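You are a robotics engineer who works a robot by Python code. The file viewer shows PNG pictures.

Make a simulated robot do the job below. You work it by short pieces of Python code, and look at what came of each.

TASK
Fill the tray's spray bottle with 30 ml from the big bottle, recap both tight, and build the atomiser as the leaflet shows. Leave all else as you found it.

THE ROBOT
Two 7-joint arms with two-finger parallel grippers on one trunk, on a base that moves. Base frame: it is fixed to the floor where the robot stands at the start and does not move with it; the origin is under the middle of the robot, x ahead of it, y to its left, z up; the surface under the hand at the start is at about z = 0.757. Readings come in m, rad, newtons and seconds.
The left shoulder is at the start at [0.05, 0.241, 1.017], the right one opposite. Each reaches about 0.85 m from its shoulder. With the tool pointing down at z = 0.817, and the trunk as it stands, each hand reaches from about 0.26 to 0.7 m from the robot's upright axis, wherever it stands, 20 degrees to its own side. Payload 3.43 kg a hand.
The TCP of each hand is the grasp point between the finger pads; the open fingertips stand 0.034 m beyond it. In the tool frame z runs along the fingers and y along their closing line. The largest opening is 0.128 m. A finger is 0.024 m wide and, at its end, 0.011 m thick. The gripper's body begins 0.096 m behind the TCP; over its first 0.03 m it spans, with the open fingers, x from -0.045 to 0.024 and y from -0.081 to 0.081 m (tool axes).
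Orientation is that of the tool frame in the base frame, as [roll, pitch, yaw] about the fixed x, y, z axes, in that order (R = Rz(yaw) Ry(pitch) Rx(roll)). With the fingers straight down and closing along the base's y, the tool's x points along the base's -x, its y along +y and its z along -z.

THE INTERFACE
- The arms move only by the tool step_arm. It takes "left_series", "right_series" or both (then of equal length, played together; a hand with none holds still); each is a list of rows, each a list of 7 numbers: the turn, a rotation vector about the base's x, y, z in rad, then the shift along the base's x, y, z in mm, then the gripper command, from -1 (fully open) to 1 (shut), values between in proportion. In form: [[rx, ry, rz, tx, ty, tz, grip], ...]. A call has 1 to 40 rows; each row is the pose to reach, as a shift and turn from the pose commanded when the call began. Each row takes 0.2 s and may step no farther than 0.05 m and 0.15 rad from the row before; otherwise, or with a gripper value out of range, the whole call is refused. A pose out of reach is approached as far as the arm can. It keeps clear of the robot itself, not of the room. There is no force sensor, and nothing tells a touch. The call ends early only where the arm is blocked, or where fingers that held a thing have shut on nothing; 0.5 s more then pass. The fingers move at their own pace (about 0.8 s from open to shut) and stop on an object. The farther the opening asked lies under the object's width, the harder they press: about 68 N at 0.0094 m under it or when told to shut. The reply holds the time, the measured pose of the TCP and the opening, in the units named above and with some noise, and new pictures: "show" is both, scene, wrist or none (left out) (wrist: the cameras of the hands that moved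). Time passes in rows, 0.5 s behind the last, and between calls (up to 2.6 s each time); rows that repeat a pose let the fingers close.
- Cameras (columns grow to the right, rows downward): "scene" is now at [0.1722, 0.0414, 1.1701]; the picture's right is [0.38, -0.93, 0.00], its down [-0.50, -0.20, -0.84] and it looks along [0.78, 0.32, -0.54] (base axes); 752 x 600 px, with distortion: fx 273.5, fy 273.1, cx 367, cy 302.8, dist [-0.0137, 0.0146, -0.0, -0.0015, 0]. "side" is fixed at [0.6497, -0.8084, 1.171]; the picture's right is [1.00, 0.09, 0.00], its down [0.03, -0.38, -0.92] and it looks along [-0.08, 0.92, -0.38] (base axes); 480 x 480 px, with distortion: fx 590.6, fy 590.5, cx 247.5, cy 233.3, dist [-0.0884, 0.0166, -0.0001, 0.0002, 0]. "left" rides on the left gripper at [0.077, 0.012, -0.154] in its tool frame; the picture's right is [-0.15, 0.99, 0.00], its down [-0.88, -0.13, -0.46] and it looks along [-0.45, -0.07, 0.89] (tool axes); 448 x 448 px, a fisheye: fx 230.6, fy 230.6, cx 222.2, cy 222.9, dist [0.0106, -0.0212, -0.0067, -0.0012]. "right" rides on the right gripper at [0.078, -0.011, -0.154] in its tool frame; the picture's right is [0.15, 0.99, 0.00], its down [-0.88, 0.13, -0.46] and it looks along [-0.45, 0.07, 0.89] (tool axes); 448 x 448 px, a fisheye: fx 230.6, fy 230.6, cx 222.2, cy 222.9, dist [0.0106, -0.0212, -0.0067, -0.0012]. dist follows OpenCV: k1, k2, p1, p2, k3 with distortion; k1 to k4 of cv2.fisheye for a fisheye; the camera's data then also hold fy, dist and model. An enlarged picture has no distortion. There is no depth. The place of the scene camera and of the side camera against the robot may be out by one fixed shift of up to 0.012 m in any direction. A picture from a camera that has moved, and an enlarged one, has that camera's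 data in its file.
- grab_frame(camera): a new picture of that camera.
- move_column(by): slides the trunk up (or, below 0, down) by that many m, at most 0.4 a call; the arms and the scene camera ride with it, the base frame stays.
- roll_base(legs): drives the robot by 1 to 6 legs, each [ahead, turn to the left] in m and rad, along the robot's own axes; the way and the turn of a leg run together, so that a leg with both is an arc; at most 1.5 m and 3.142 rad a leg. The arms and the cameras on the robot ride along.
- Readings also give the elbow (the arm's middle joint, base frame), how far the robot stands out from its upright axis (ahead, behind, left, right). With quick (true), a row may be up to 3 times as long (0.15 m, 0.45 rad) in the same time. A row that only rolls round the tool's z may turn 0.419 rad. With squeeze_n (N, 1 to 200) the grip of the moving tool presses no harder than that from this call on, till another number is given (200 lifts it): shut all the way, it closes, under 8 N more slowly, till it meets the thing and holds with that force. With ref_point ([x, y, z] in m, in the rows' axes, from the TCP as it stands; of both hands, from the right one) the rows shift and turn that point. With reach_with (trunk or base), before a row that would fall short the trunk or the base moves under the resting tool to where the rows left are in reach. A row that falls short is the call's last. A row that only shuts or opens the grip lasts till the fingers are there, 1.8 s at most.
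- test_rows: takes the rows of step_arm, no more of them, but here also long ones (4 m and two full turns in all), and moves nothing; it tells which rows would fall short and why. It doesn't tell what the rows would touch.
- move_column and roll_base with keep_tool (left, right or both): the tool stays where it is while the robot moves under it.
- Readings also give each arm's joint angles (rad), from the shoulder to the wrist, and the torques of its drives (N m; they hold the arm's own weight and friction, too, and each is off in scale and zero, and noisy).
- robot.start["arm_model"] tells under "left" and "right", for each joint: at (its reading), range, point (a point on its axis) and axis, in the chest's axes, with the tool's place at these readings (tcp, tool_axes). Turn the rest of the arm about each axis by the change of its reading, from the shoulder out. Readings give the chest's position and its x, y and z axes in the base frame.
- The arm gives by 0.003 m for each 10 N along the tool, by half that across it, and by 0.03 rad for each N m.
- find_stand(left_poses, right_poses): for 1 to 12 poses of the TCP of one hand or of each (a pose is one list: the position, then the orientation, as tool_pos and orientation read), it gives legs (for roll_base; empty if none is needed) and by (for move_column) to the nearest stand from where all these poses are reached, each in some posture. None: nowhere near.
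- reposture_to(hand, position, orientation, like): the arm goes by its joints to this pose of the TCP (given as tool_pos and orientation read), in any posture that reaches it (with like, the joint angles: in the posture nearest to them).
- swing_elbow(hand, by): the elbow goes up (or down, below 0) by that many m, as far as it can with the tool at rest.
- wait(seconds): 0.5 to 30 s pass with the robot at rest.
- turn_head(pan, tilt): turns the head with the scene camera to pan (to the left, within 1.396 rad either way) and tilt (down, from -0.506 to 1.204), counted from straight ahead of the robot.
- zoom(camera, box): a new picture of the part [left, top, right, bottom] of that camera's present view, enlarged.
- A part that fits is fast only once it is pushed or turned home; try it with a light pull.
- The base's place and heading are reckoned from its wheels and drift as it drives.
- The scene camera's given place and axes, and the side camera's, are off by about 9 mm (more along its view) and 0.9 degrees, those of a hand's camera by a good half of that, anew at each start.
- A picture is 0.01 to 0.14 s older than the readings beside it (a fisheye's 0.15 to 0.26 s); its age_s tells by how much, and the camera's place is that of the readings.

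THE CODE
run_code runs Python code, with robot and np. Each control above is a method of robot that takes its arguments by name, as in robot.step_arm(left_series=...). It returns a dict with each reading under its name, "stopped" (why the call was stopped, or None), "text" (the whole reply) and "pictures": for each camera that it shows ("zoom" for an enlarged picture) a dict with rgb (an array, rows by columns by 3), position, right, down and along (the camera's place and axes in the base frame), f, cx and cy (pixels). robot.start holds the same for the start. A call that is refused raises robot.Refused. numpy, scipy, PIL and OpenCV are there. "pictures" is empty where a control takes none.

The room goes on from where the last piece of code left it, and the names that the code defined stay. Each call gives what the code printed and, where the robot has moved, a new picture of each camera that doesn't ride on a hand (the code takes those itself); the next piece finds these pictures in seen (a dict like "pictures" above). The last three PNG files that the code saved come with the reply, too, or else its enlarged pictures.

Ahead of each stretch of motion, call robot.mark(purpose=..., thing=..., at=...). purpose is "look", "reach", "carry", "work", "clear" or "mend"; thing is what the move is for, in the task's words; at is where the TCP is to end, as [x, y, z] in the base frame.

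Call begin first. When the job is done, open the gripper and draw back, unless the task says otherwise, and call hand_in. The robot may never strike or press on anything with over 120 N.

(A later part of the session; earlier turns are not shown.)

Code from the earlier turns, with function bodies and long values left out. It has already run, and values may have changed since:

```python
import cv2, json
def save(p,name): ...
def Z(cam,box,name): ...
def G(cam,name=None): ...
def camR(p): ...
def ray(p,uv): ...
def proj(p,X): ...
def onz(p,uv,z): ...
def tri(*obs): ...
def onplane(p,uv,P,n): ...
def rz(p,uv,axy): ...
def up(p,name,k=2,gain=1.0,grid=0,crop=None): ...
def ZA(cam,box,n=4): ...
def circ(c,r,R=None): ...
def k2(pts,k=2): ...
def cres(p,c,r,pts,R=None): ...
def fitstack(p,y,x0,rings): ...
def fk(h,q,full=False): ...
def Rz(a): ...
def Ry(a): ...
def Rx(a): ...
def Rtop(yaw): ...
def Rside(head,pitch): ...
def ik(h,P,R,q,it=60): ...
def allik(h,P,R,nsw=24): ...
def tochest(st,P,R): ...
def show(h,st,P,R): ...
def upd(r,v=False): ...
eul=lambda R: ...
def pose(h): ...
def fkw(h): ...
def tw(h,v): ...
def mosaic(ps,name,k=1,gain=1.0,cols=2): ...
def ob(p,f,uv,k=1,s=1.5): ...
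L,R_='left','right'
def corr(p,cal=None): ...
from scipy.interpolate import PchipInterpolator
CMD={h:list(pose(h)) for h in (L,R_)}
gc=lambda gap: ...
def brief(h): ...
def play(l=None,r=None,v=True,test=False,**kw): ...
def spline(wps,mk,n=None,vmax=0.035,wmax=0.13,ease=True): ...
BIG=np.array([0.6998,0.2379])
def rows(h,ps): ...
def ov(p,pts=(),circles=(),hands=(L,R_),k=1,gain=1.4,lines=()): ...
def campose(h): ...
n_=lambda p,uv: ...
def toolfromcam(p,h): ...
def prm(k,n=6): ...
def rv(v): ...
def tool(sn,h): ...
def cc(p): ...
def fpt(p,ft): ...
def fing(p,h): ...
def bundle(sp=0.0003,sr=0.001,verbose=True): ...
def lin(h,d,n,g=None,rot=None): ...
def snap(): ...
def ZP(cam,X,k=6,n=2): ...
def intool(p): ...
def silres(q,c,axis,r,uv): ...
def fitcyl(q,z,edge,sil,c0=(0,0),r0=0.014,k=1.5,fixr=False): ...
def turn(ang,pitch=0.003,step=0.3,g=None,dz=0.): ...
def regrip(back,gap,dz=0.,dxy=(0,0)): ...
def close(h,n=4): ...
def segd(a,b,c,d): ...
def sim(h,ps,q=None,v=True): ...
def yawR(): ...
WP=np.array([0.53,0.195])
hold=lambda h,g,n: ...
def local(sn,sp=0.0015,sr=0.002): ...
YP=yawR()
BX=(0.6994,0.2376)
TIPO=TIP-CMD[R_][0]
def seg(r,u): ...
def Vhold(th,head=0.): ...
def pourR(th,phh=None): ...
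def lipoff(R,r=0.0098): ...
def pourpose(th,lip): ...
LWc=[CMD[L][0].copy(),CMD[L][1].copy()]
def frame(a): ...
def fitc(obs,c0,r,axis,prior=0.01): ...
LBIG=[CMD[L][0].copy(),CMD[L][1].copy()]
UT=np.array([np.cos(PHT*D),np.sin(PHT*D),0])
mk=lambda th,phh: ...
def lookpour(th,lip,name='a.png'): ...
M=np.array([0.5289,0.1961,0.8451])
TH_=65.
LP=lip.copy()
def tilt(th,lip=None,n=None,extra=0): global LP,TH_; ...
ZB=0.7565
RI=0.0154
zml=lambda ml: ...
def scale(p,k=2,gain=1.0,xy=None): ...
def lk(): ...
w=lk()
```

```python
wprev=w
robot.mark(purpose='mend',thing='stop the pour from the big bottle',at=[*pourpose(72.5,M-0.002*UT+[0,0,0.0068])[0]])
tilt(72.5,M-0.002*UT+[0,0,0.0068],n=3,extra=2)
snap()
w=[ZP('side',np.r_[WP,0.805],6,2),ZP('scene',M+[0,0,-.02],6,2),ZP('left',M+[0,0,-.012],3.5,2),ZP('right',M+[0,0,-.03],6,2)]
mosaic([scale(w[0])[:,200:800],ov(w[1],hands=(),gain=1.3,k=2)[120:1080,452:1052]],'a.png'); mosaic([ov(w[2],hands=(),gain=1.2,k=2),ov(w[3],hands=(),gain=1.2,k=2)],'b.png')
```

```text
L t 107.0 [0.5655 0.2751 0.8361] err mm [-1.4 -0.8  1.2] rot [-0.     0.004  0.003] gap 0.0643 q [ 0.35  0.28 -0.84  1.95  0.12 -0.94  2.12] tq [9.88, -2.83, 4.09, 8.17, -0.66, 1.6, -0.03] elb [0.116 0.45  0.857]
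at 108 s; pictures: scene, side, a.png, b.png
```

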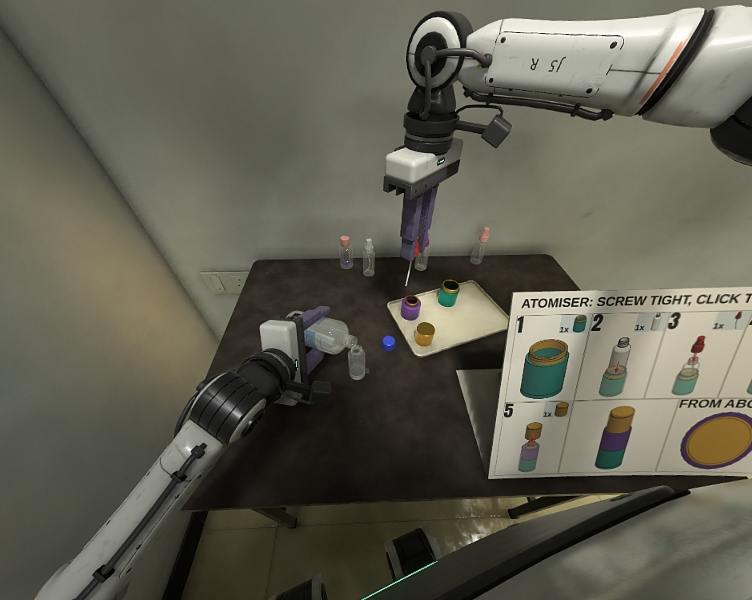

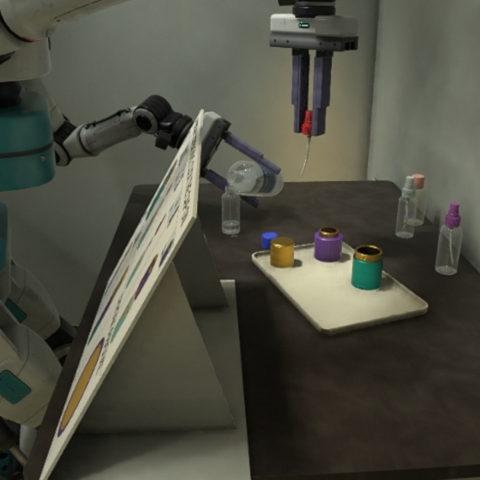

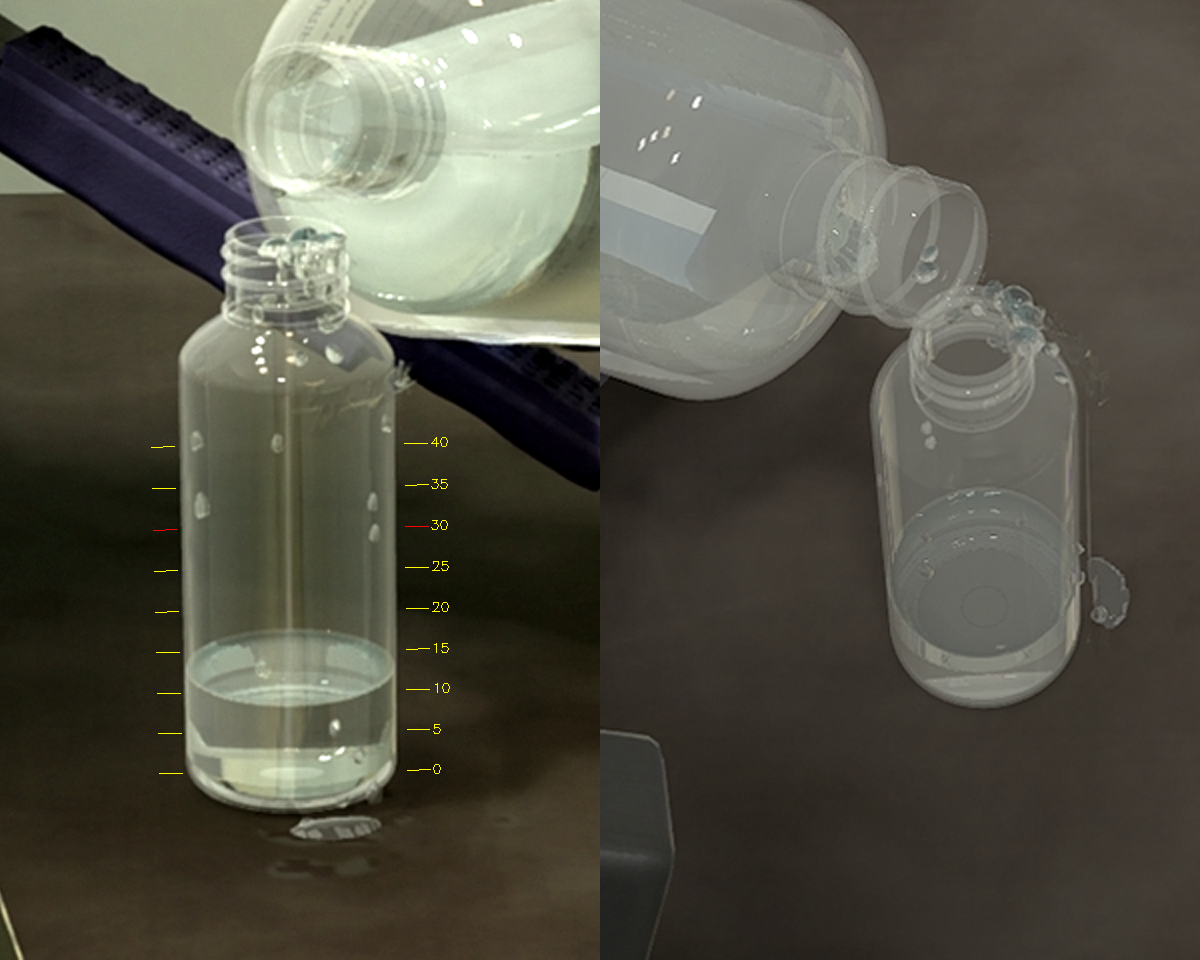

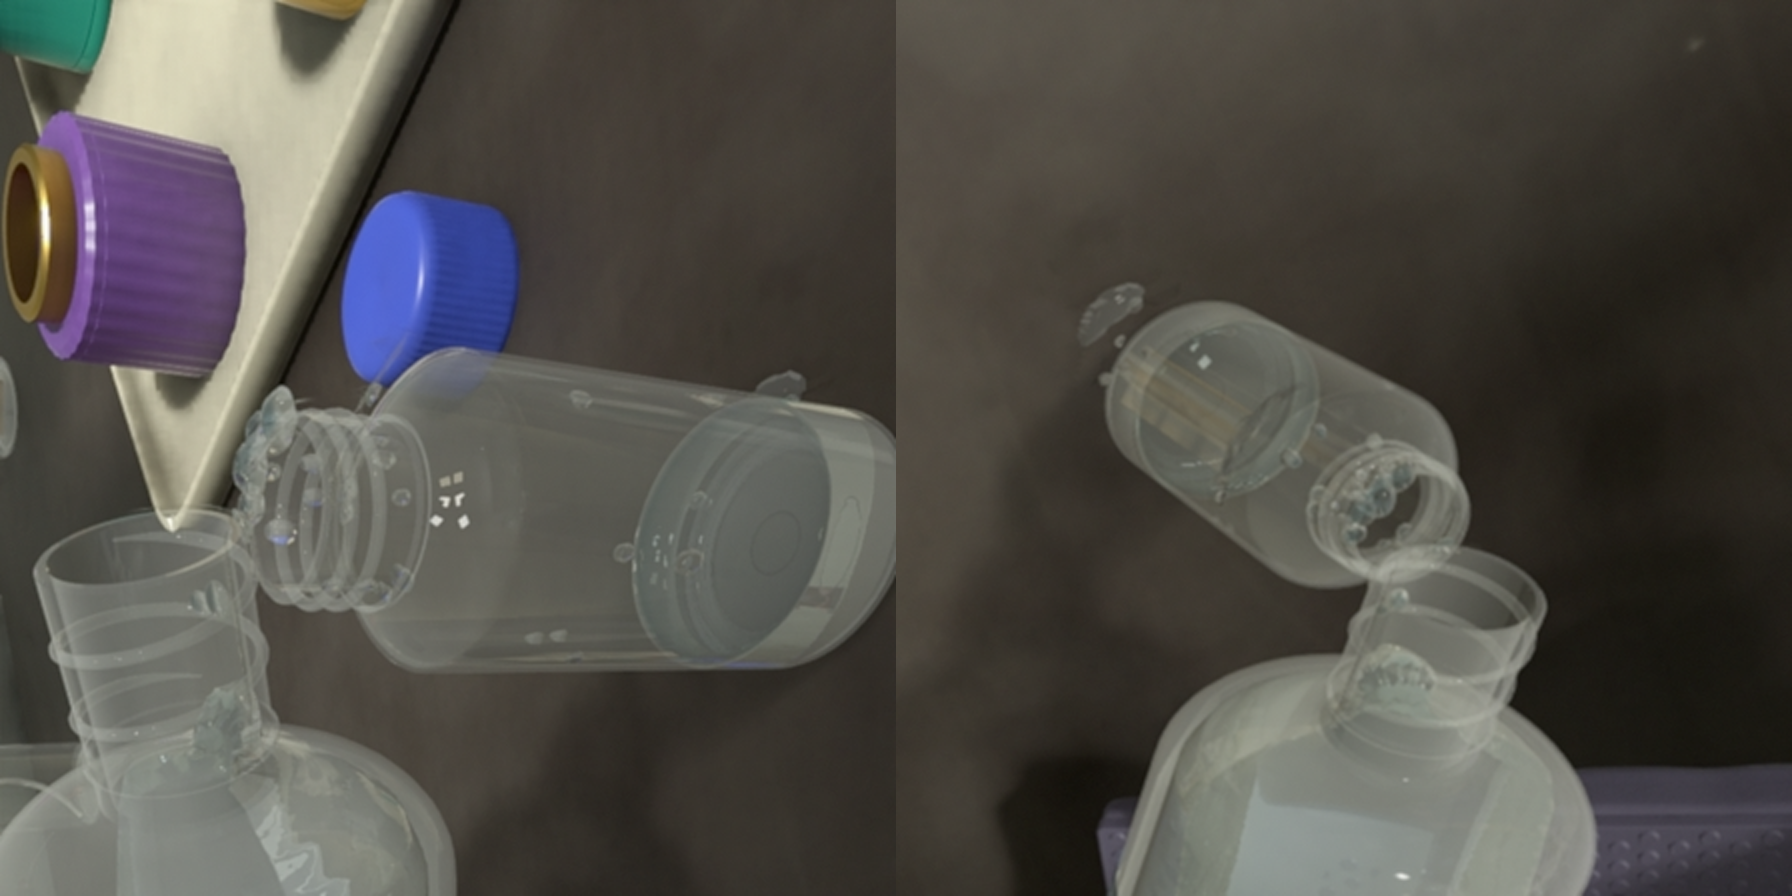

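```python
UL=np.array([-UT[1],UT[0],0])
lip=M-0.001*UT-0.0006*UL+[0,0,0.0051]
robot.mark(purpose='work',thing='pour from the big bottle into the spray bottle',at=[*pourpose(77.8,lip)[0]])
ths=list(PchipInterpolator([0,2,6,11,16,40],[72.5,72.9,74.6,75.7,76.1,76.55])(np.arange(1,41)))
play([pourpose(t,LP+(lip-LP)*min(1,(i+1)/10)) for i,t in enumerate(ths)]); TH_=ths[-1]; LP=lip
w=lk()
```

```text
L t 115.8 [0.5649 0.2772 0.8412] err mm [-1.5  1.   1.9] rot [-0.006  0.003 -0.004] gap 0.0643 q [ 0.34  0.28 -0.86  1.96  0.06 -0.94  2.1 ] tq [10.39, -2.65, 3.89, 7.86, -0.66, 1.58, -0.05] elb [0.109 0.451 0.856]
at 117 s; pictures: scene, side, a.png, b.png
```

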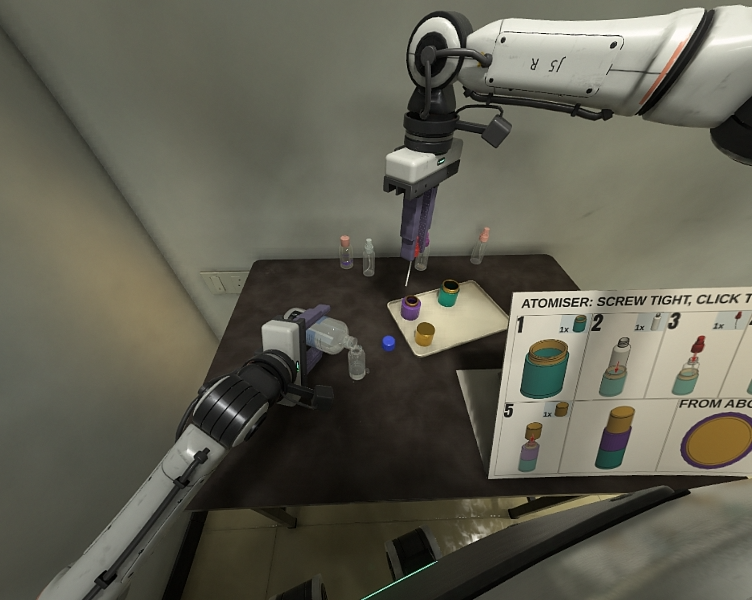

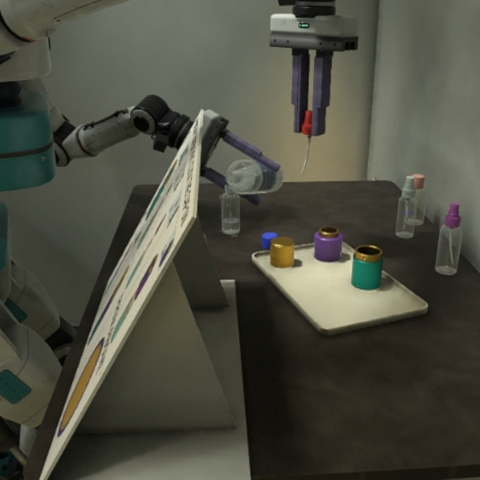

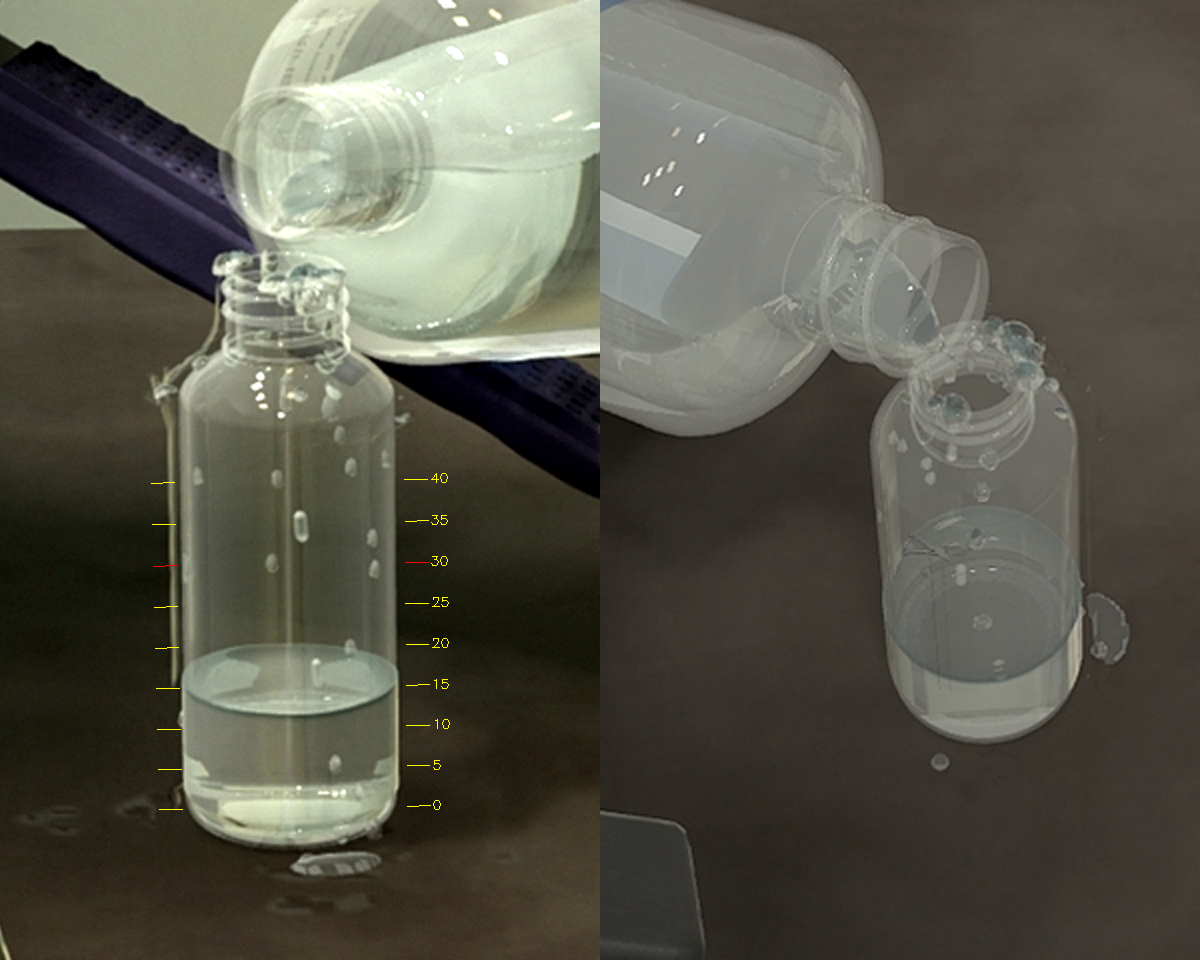

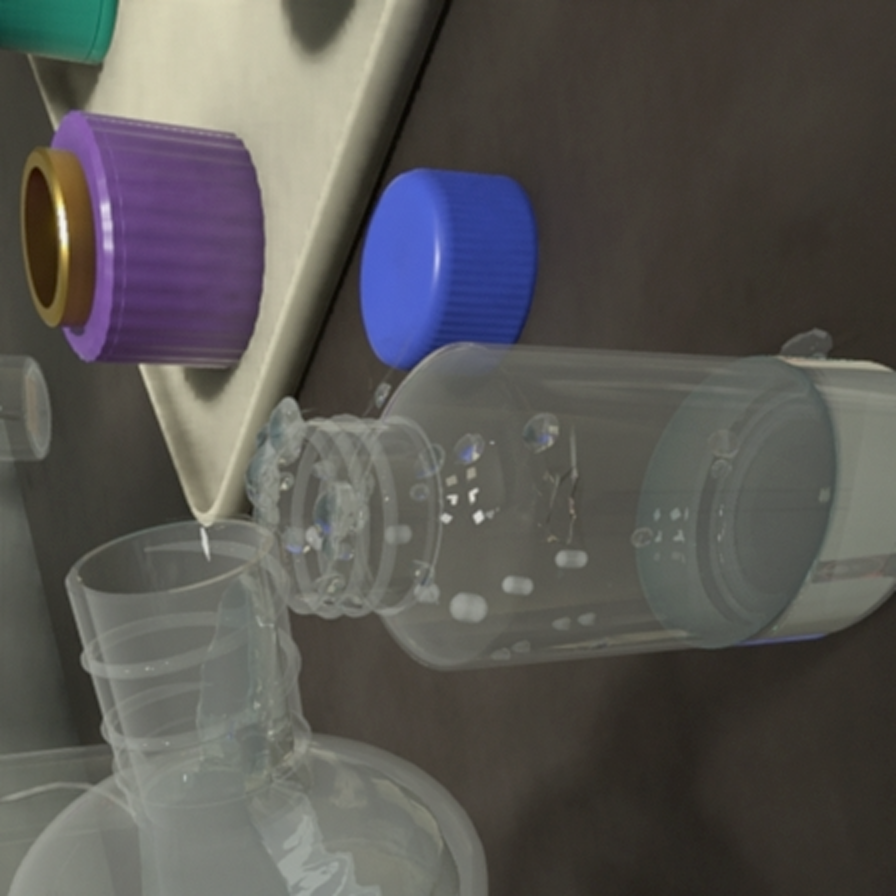

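```python
def ramp(th,lip,n=40):
    global TH_,LP
    play([pourpose(TH_+(th-TH_)*(i+1)/n,LP+(lip-LP)*min(1,(i+1)/6)) for i in range(n)]); TH_=th; LP=np.array(lip)
ramp(77.1,LP+0.0011*UL+0.0008*UT+[0,0,-0.0007],n=34)
w=lk()
```

```text
L t 125.6 [0.5671 0.2752 0.8401] err mm [0.  0.1 0.7] rot [-0.004  0.001 -0.006] gap 0.0643 q [ 0.34  0.27 -0.86  1.96  0.04 -0.93  2.09] tq [10.84, -3.39, 4.25, 7.61, -0.58, 1.61, -0.07] elb [0.107 0.45  0.855]
at 127 s; pictures: scene, side, a.png, b.png
```

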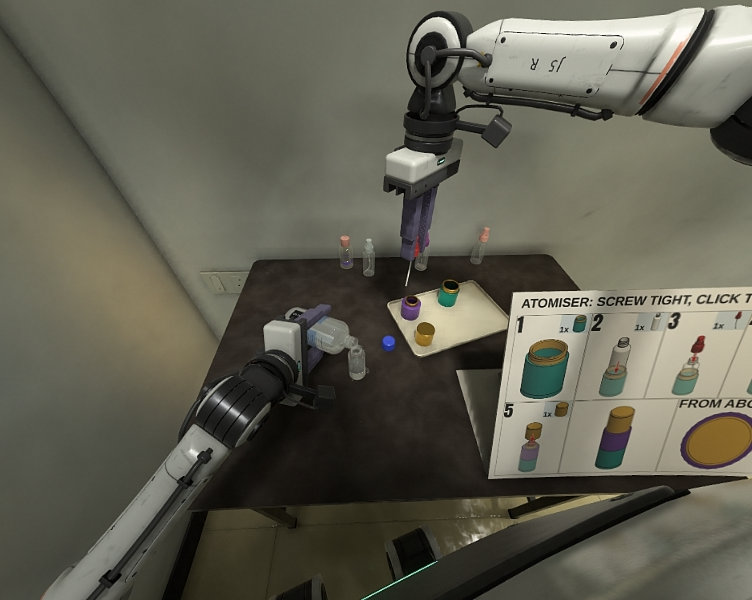

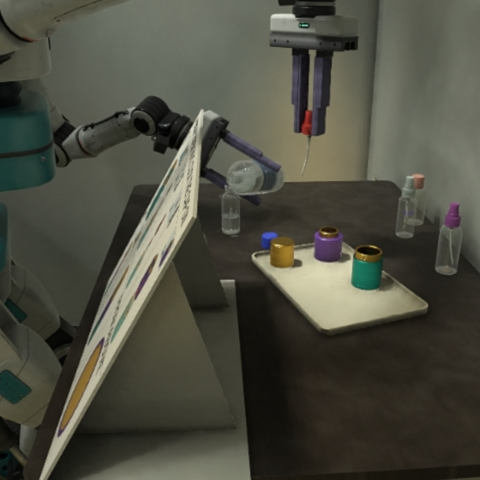

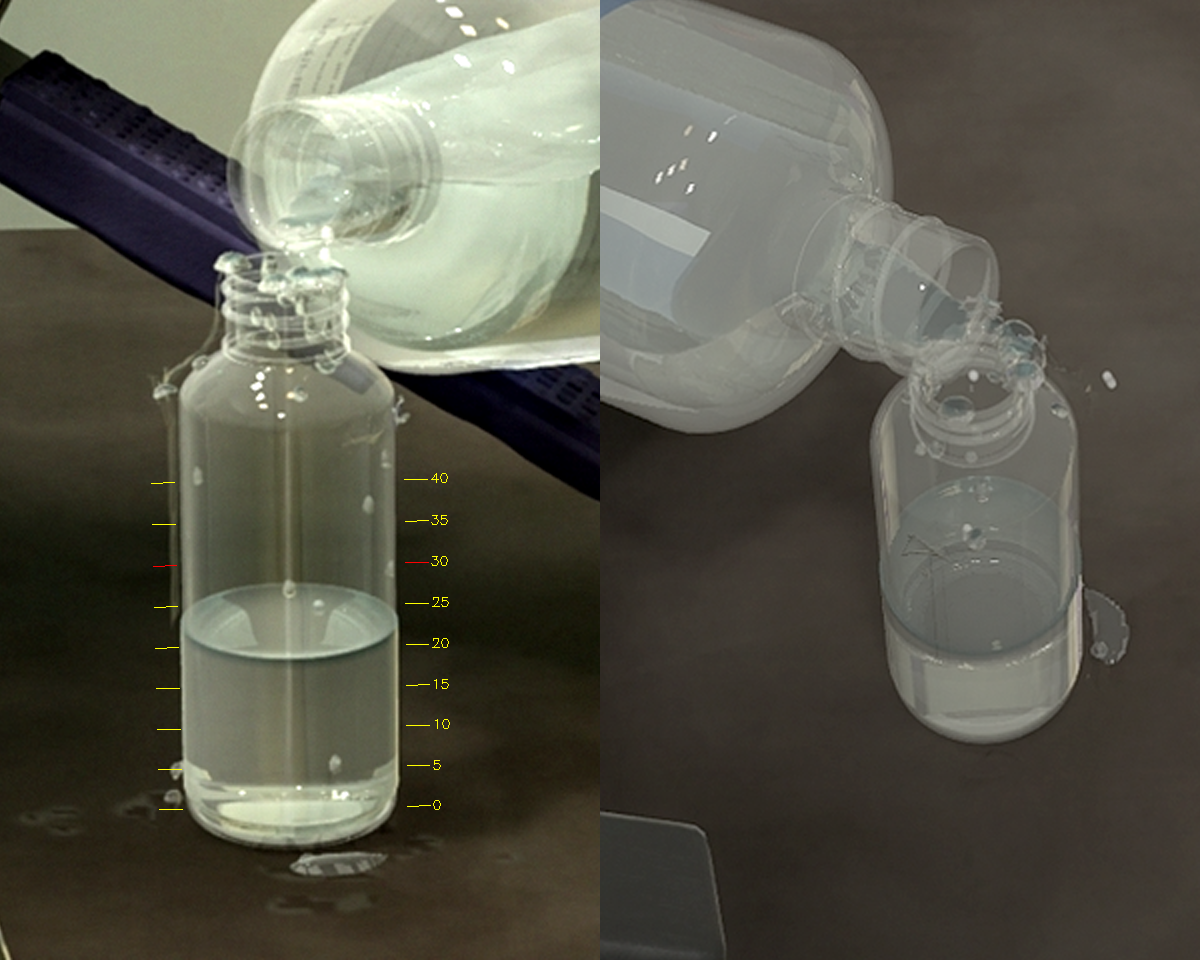

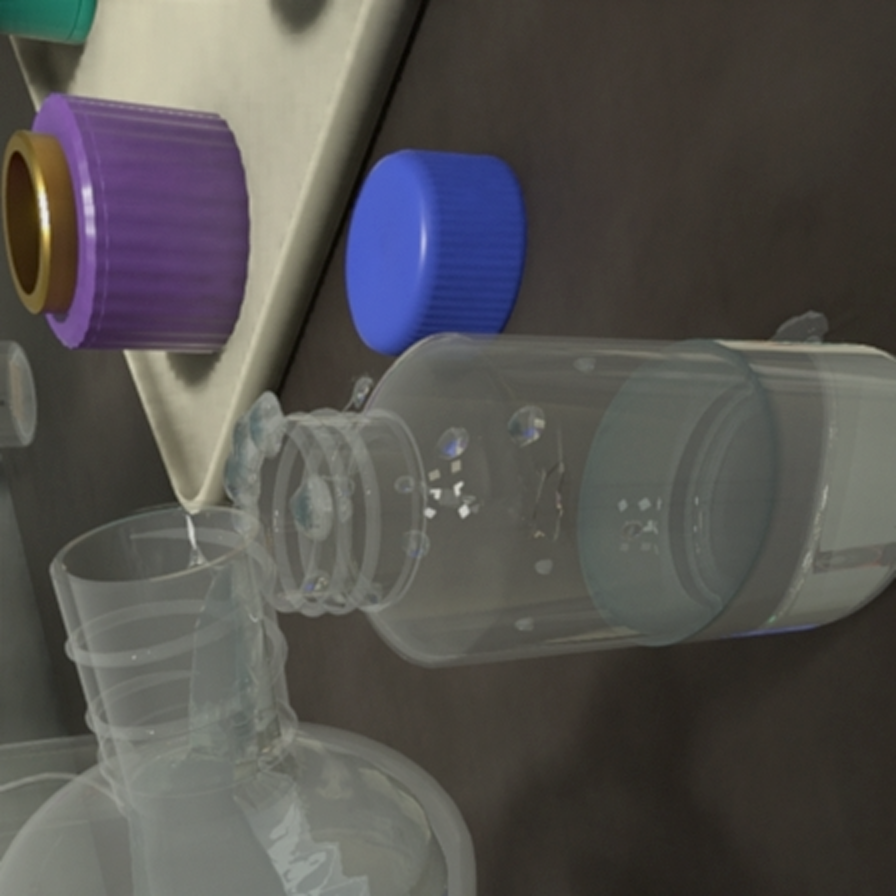

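```python
ramp(77.52,LP-0.0005*UL-0.0003*UT,n=28)
w=lk()
```

```text
L t 135.0 [0.5657 0.2759 0.8411] err mm [-1.1  0.3  1. ] rot [-0.005  0.007 -0.005] gap 0.0643 q [ 0.34  0.27 -0.86  1.96  0.04 -0.94  2.09] tq [10.05, -2.82, 3.94, 7.75, -0.65, 1.56, -0.03] elb [0.109 0.447 0.856]
at 136 s; pictures: scene, side, a.png, b.png
```

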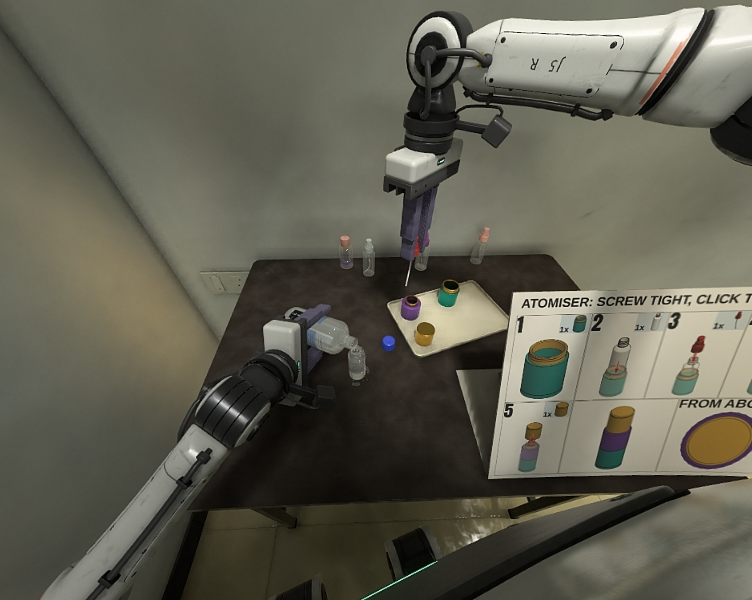

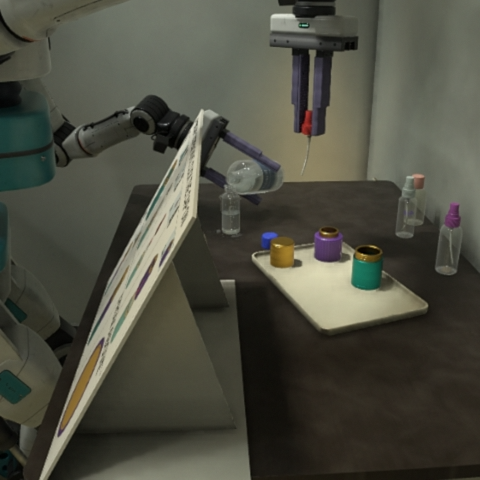

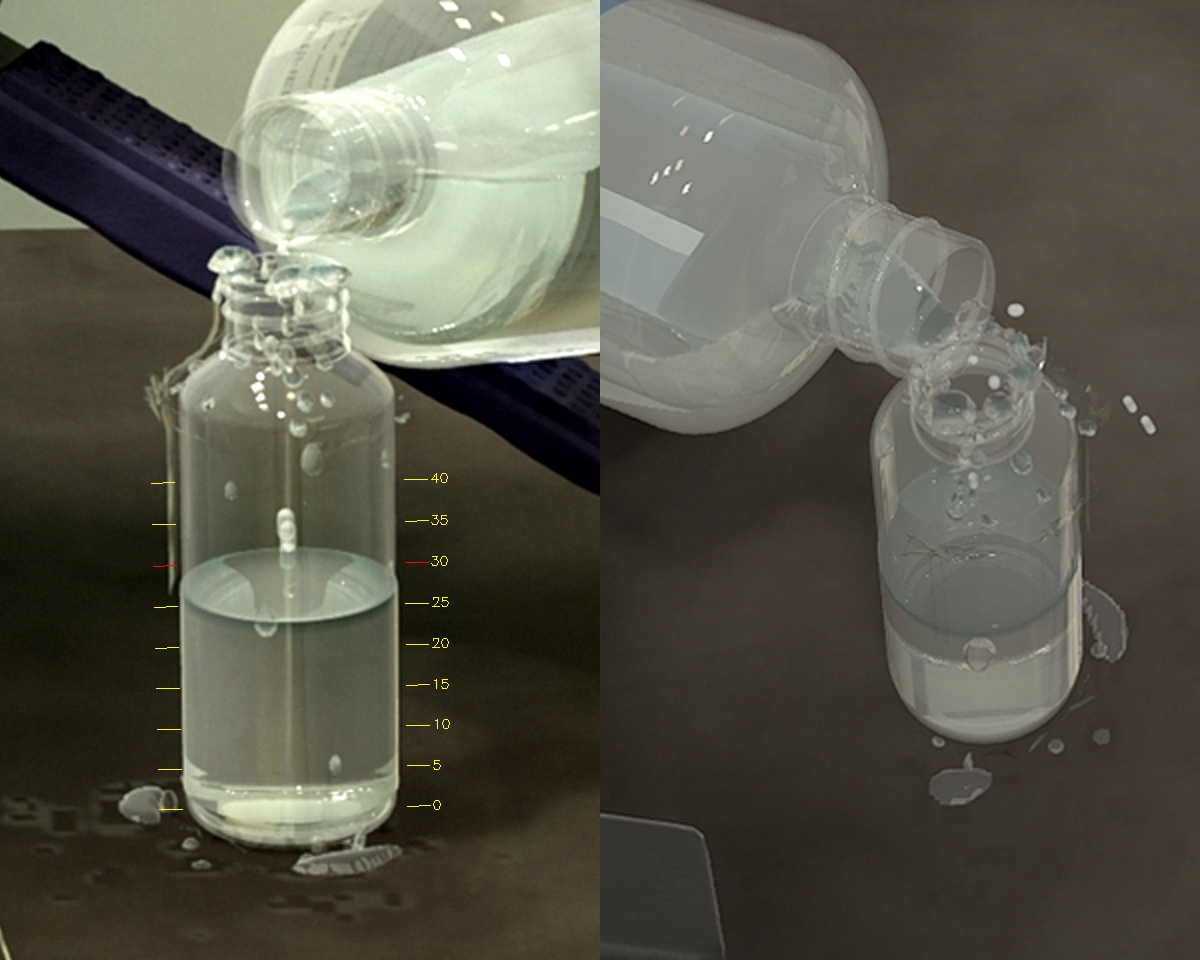

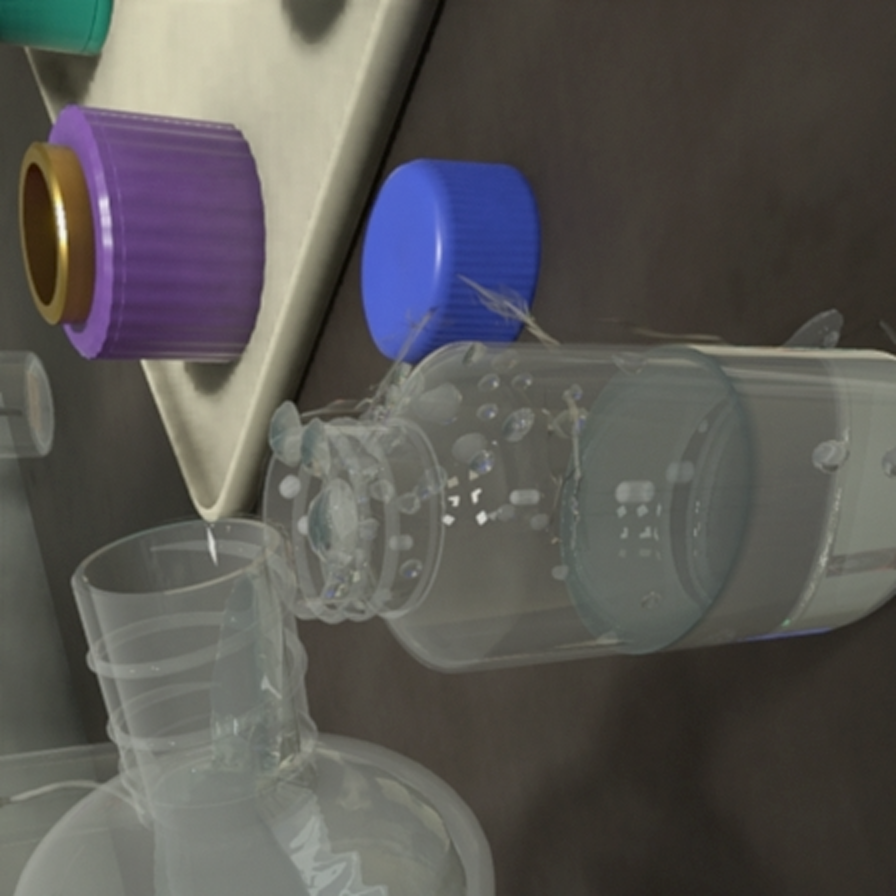

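```python
lip2=M-0.002*UT+[0,0,0.008]
ps=[pourpose(77.55,LP)]*4+[pourpose(t,LP+(lip2-LP)*(i+1)/6) for i,t in enumerate([77.2,76.3,75,73.6,72.5,72])]
play(ps); TH_=72; LP=lip2
snap()
w=[ZP('scene',M+[0,0,-.02],6,2),ZP('left',M+[0,0,-.03],3,1),ZP('side',np.r_[WP,0.805],6,3)]
mosaic([scale(w[2],3)[200:1400,300:1200],ov(w[0],hands=(),gain=1.3,k=2)[0:1200,352:1152]],'a.png')
```

```text
L t 141.0 [0.5658 0.2764 0.8373] err mm [-1.1  0.6  2. ] rot [-0.004 -0.001  0.002] gap 0.0643 q [ 0.34  0.27 -0.83  1.95  0.12 -0.93  2.11] tq [9.88, -2.46, 4.06, 8.15, -0.57, 1.65, 0.0] elb [0.109 0.449 0.854]
at 142 s; pictures: scene, side, a.png
```

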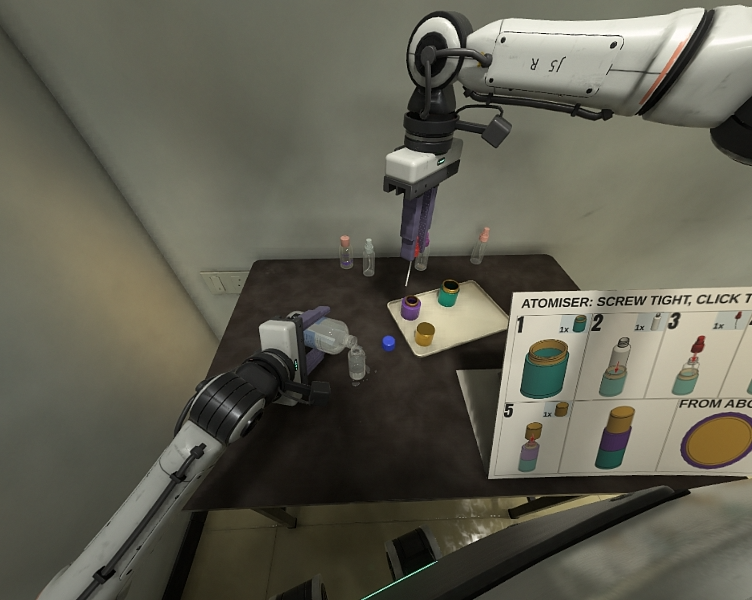

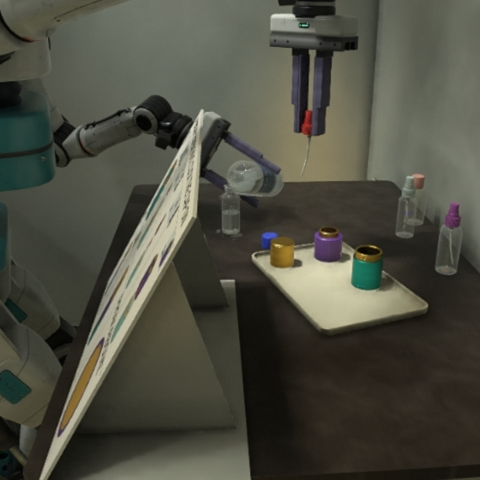

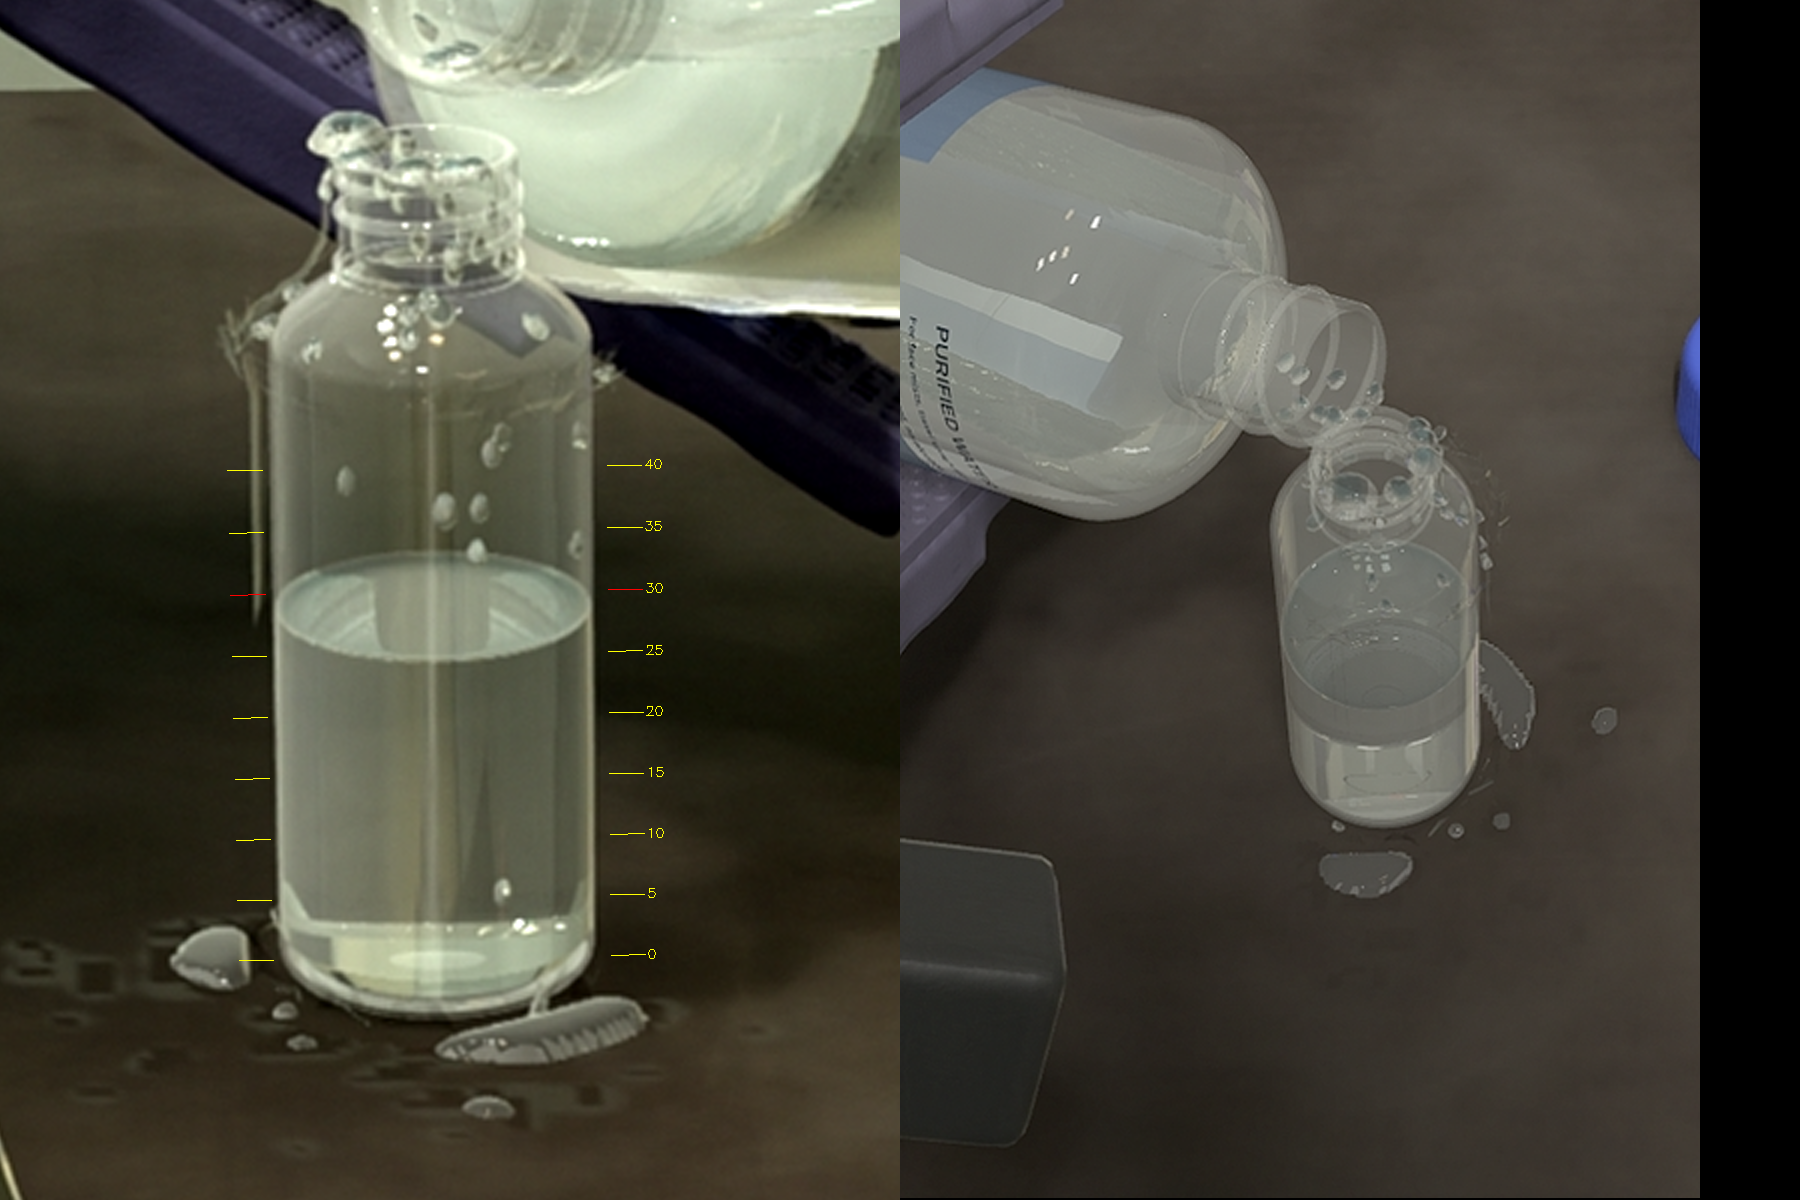

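```python
wfill=w
P=LBIG[0]
l6=spline([[*CMD[L][0],72,-50,1],[*pourpose(62,M-0.008*UT+[0,0,0.022])[0],62,-50,1],[0.585,0.286,0.858,48,-50,1],[0.635,0.28,0.868,24,-48,1],[*(P+[-.004,.002,.026]),1,-45,1],[*(P+[0,0,.004]),0,-45,1]],mk,vmax=0.017,wmax=0.07)+[(P+[0,0,0.001],LBIG[1],1.),(P+[0,0,-0.0008],LBIG[1],1.)]
robot.mark(purpose='carry',thing='big bottle',at=[*P])
play(l6)
snap(); v=[ZP('left',[*BIG,0.905],4),ZP('side',[*BIG,0.80],6),ZP('side',[*BIG,0.89],6,3)]
mosaic([ov(v[1],circles=[([*BX,0.757],.03)],hands=(),k=2,gain=1.2),ov(v[2],hands=(),k=2,gain=1.2)],'a.png')
```

```text
L t 146.7 [0.6994 0.2368 0.8304] err mm [-0.9 -1.8  1.2] rot [0.002 0.002 0.001] gap 0.0643 q [ 0.68 -0.09 -0.48  0.99  1.26 -0.87  1.99] tq [16.37, -5.06, 3.0, 7.8, 0.98, 0.62, -0.07] elb [0.244 0.394 0.911]
at 147 s; pictures: scene, side, a.png
```

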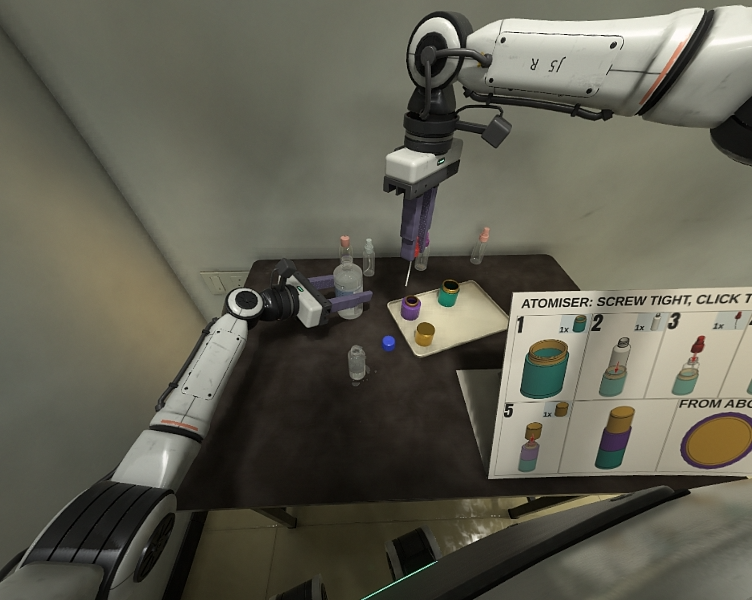

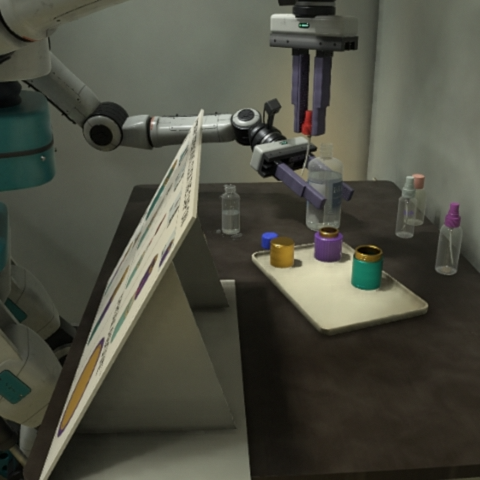

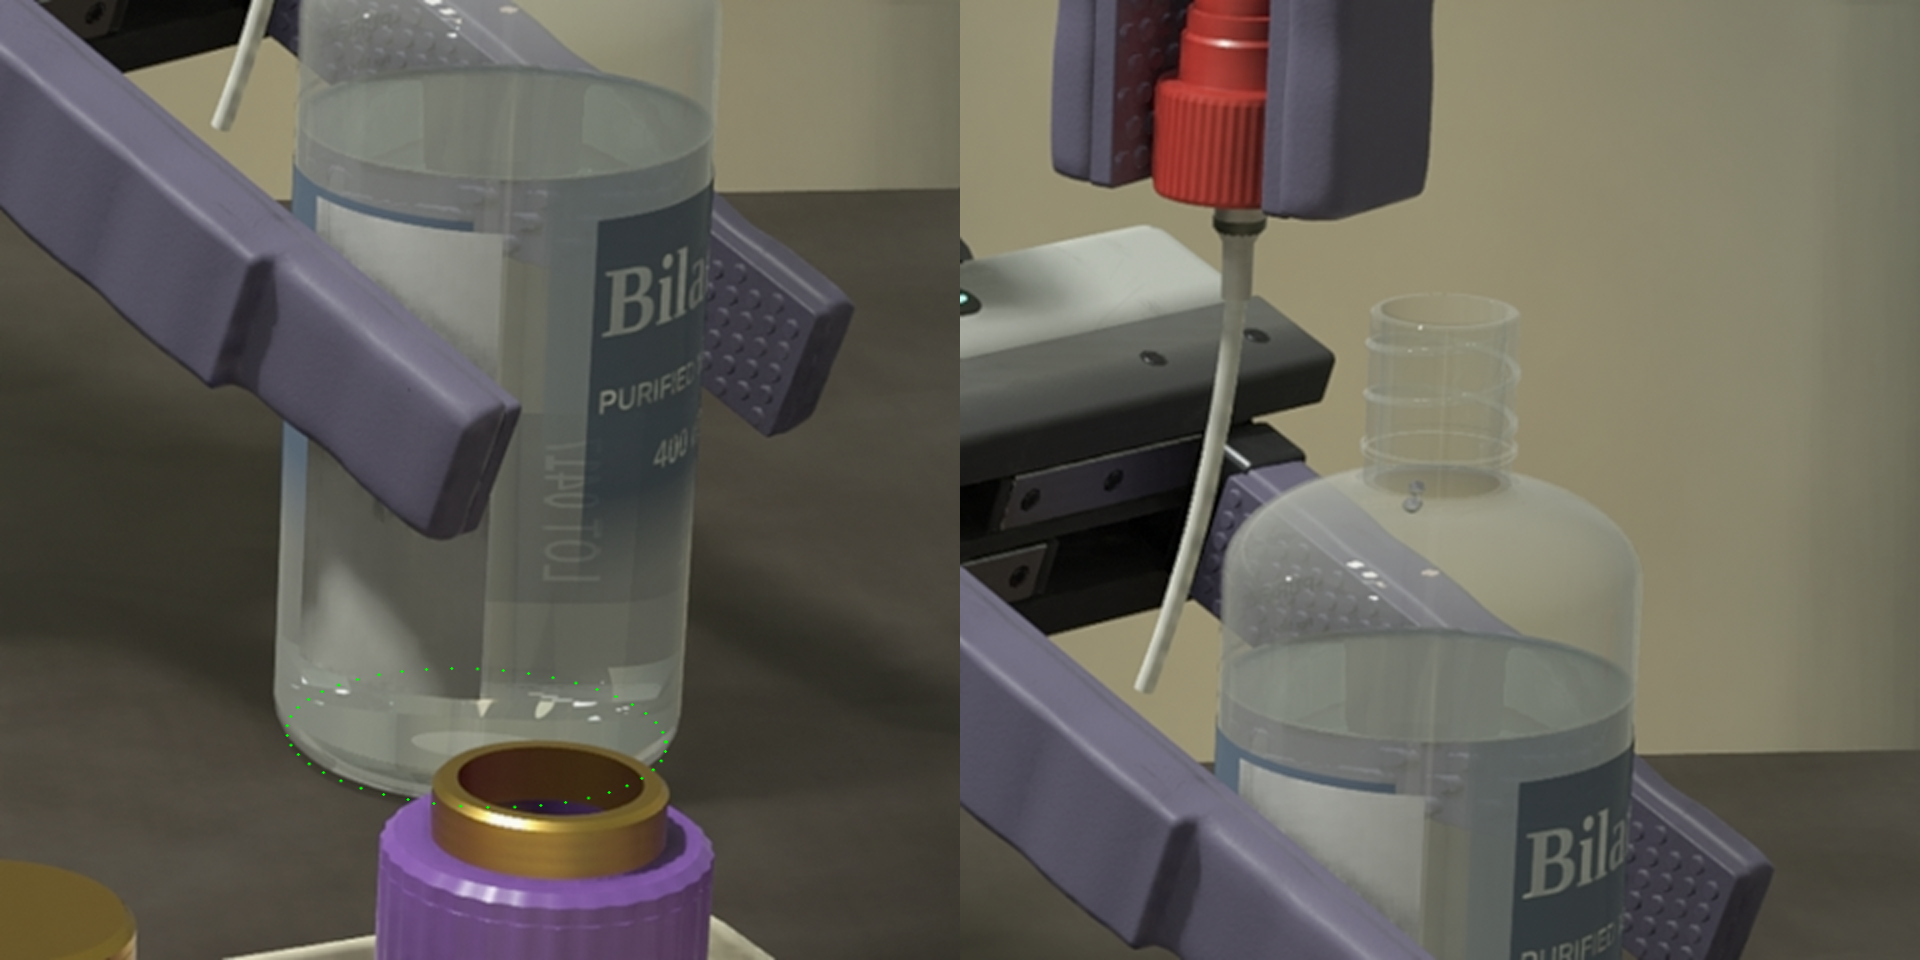

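```python
P=CMD[L][0]+[0,0,-0.0007]; g=gc(.07); gl=gc(.092)
LW2=LWc[0]+[-0.0003,0,-0.001]
l7=[(P,CMD[L][1],gl)]*4+spline([[*P,-45,20,gl],[0.635,0.305,0.83,-45,20,gl],[0.54,0.322,0.822,-48,20,gc(.08)],[0.476,0.262,0.803,-50,20,g],[*LW2,-50,20,gc(.055)]],Rside,vmax=0.028)
PIN=np.r_[M[:2]-TIPO[:2],0.963]
r7=spline([[*CMD[R_][0],55,1],[*PIN[:2],0.985,YP,1],[*PIN,YP,1]],Rtop,n=12); r7=hold(R_,1.,len(l7)-len(r7))+r7
robot.mark(purpose='reach',thing='spray bottle',at=[*LW2])
play(l7,r7)
play(l=close(L,1),squeeze_n=40)
snap(); v=[ZP('left',M+[0,0,0.008],4),ZP('side',np.r_[WP,0.88],6),ZP('scene',np.r_[WP,0.87],6)]
mosaic([ov(p,circles=[(M,.009)],hands=(R_,),k=1.5) for p in v[:2]]+[ov(v[2],hands=(R_,))],'a.png')
```

```text
L t 152.0 [0.5247 0.2013 0.795 ] err mm [-0.9 -0.7  1. ] rot [-0.003 -0.003 -0.005] gap 0.0553 q [ 0.18  0.16 -0.54  1.69  1.18 -0.92  2.12] tq [7.58, -1.84, 2.04, 7.02, 0.52, 0.64, 0.05] elb [0.085 0.404 0.835]
R t 152.0 [0.5411 0.1933 0.9608] err mm [-0.   0.5 -2.2] rot [-0.003  0.001  0.005] gap 0.022 q [ 1.86  0.53 -1.74  1.76 -1.33  1.5  -2.8 ] tq [13.65, 0.64, 6.48, -0.2, -0.07, 0.06, 0.18] elb [ 0.548 -0.103  1.216]
L t 153.6 [0.5246 0.2015 0.7949] err mm [-1.  -0.5  0.9] rot [-0.001 -0.002 -0.007] gap 0.0312 q [ 0.18  0.16 -0.54  1.69  1.18 -0.92  2.12] tq [8.03, -2.53, 2.02, 7.0, 0.57, 0.56, -0.01] elb [0.085 0.404 0.835]
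at 154 s; pictures: scene, side, a.png
```

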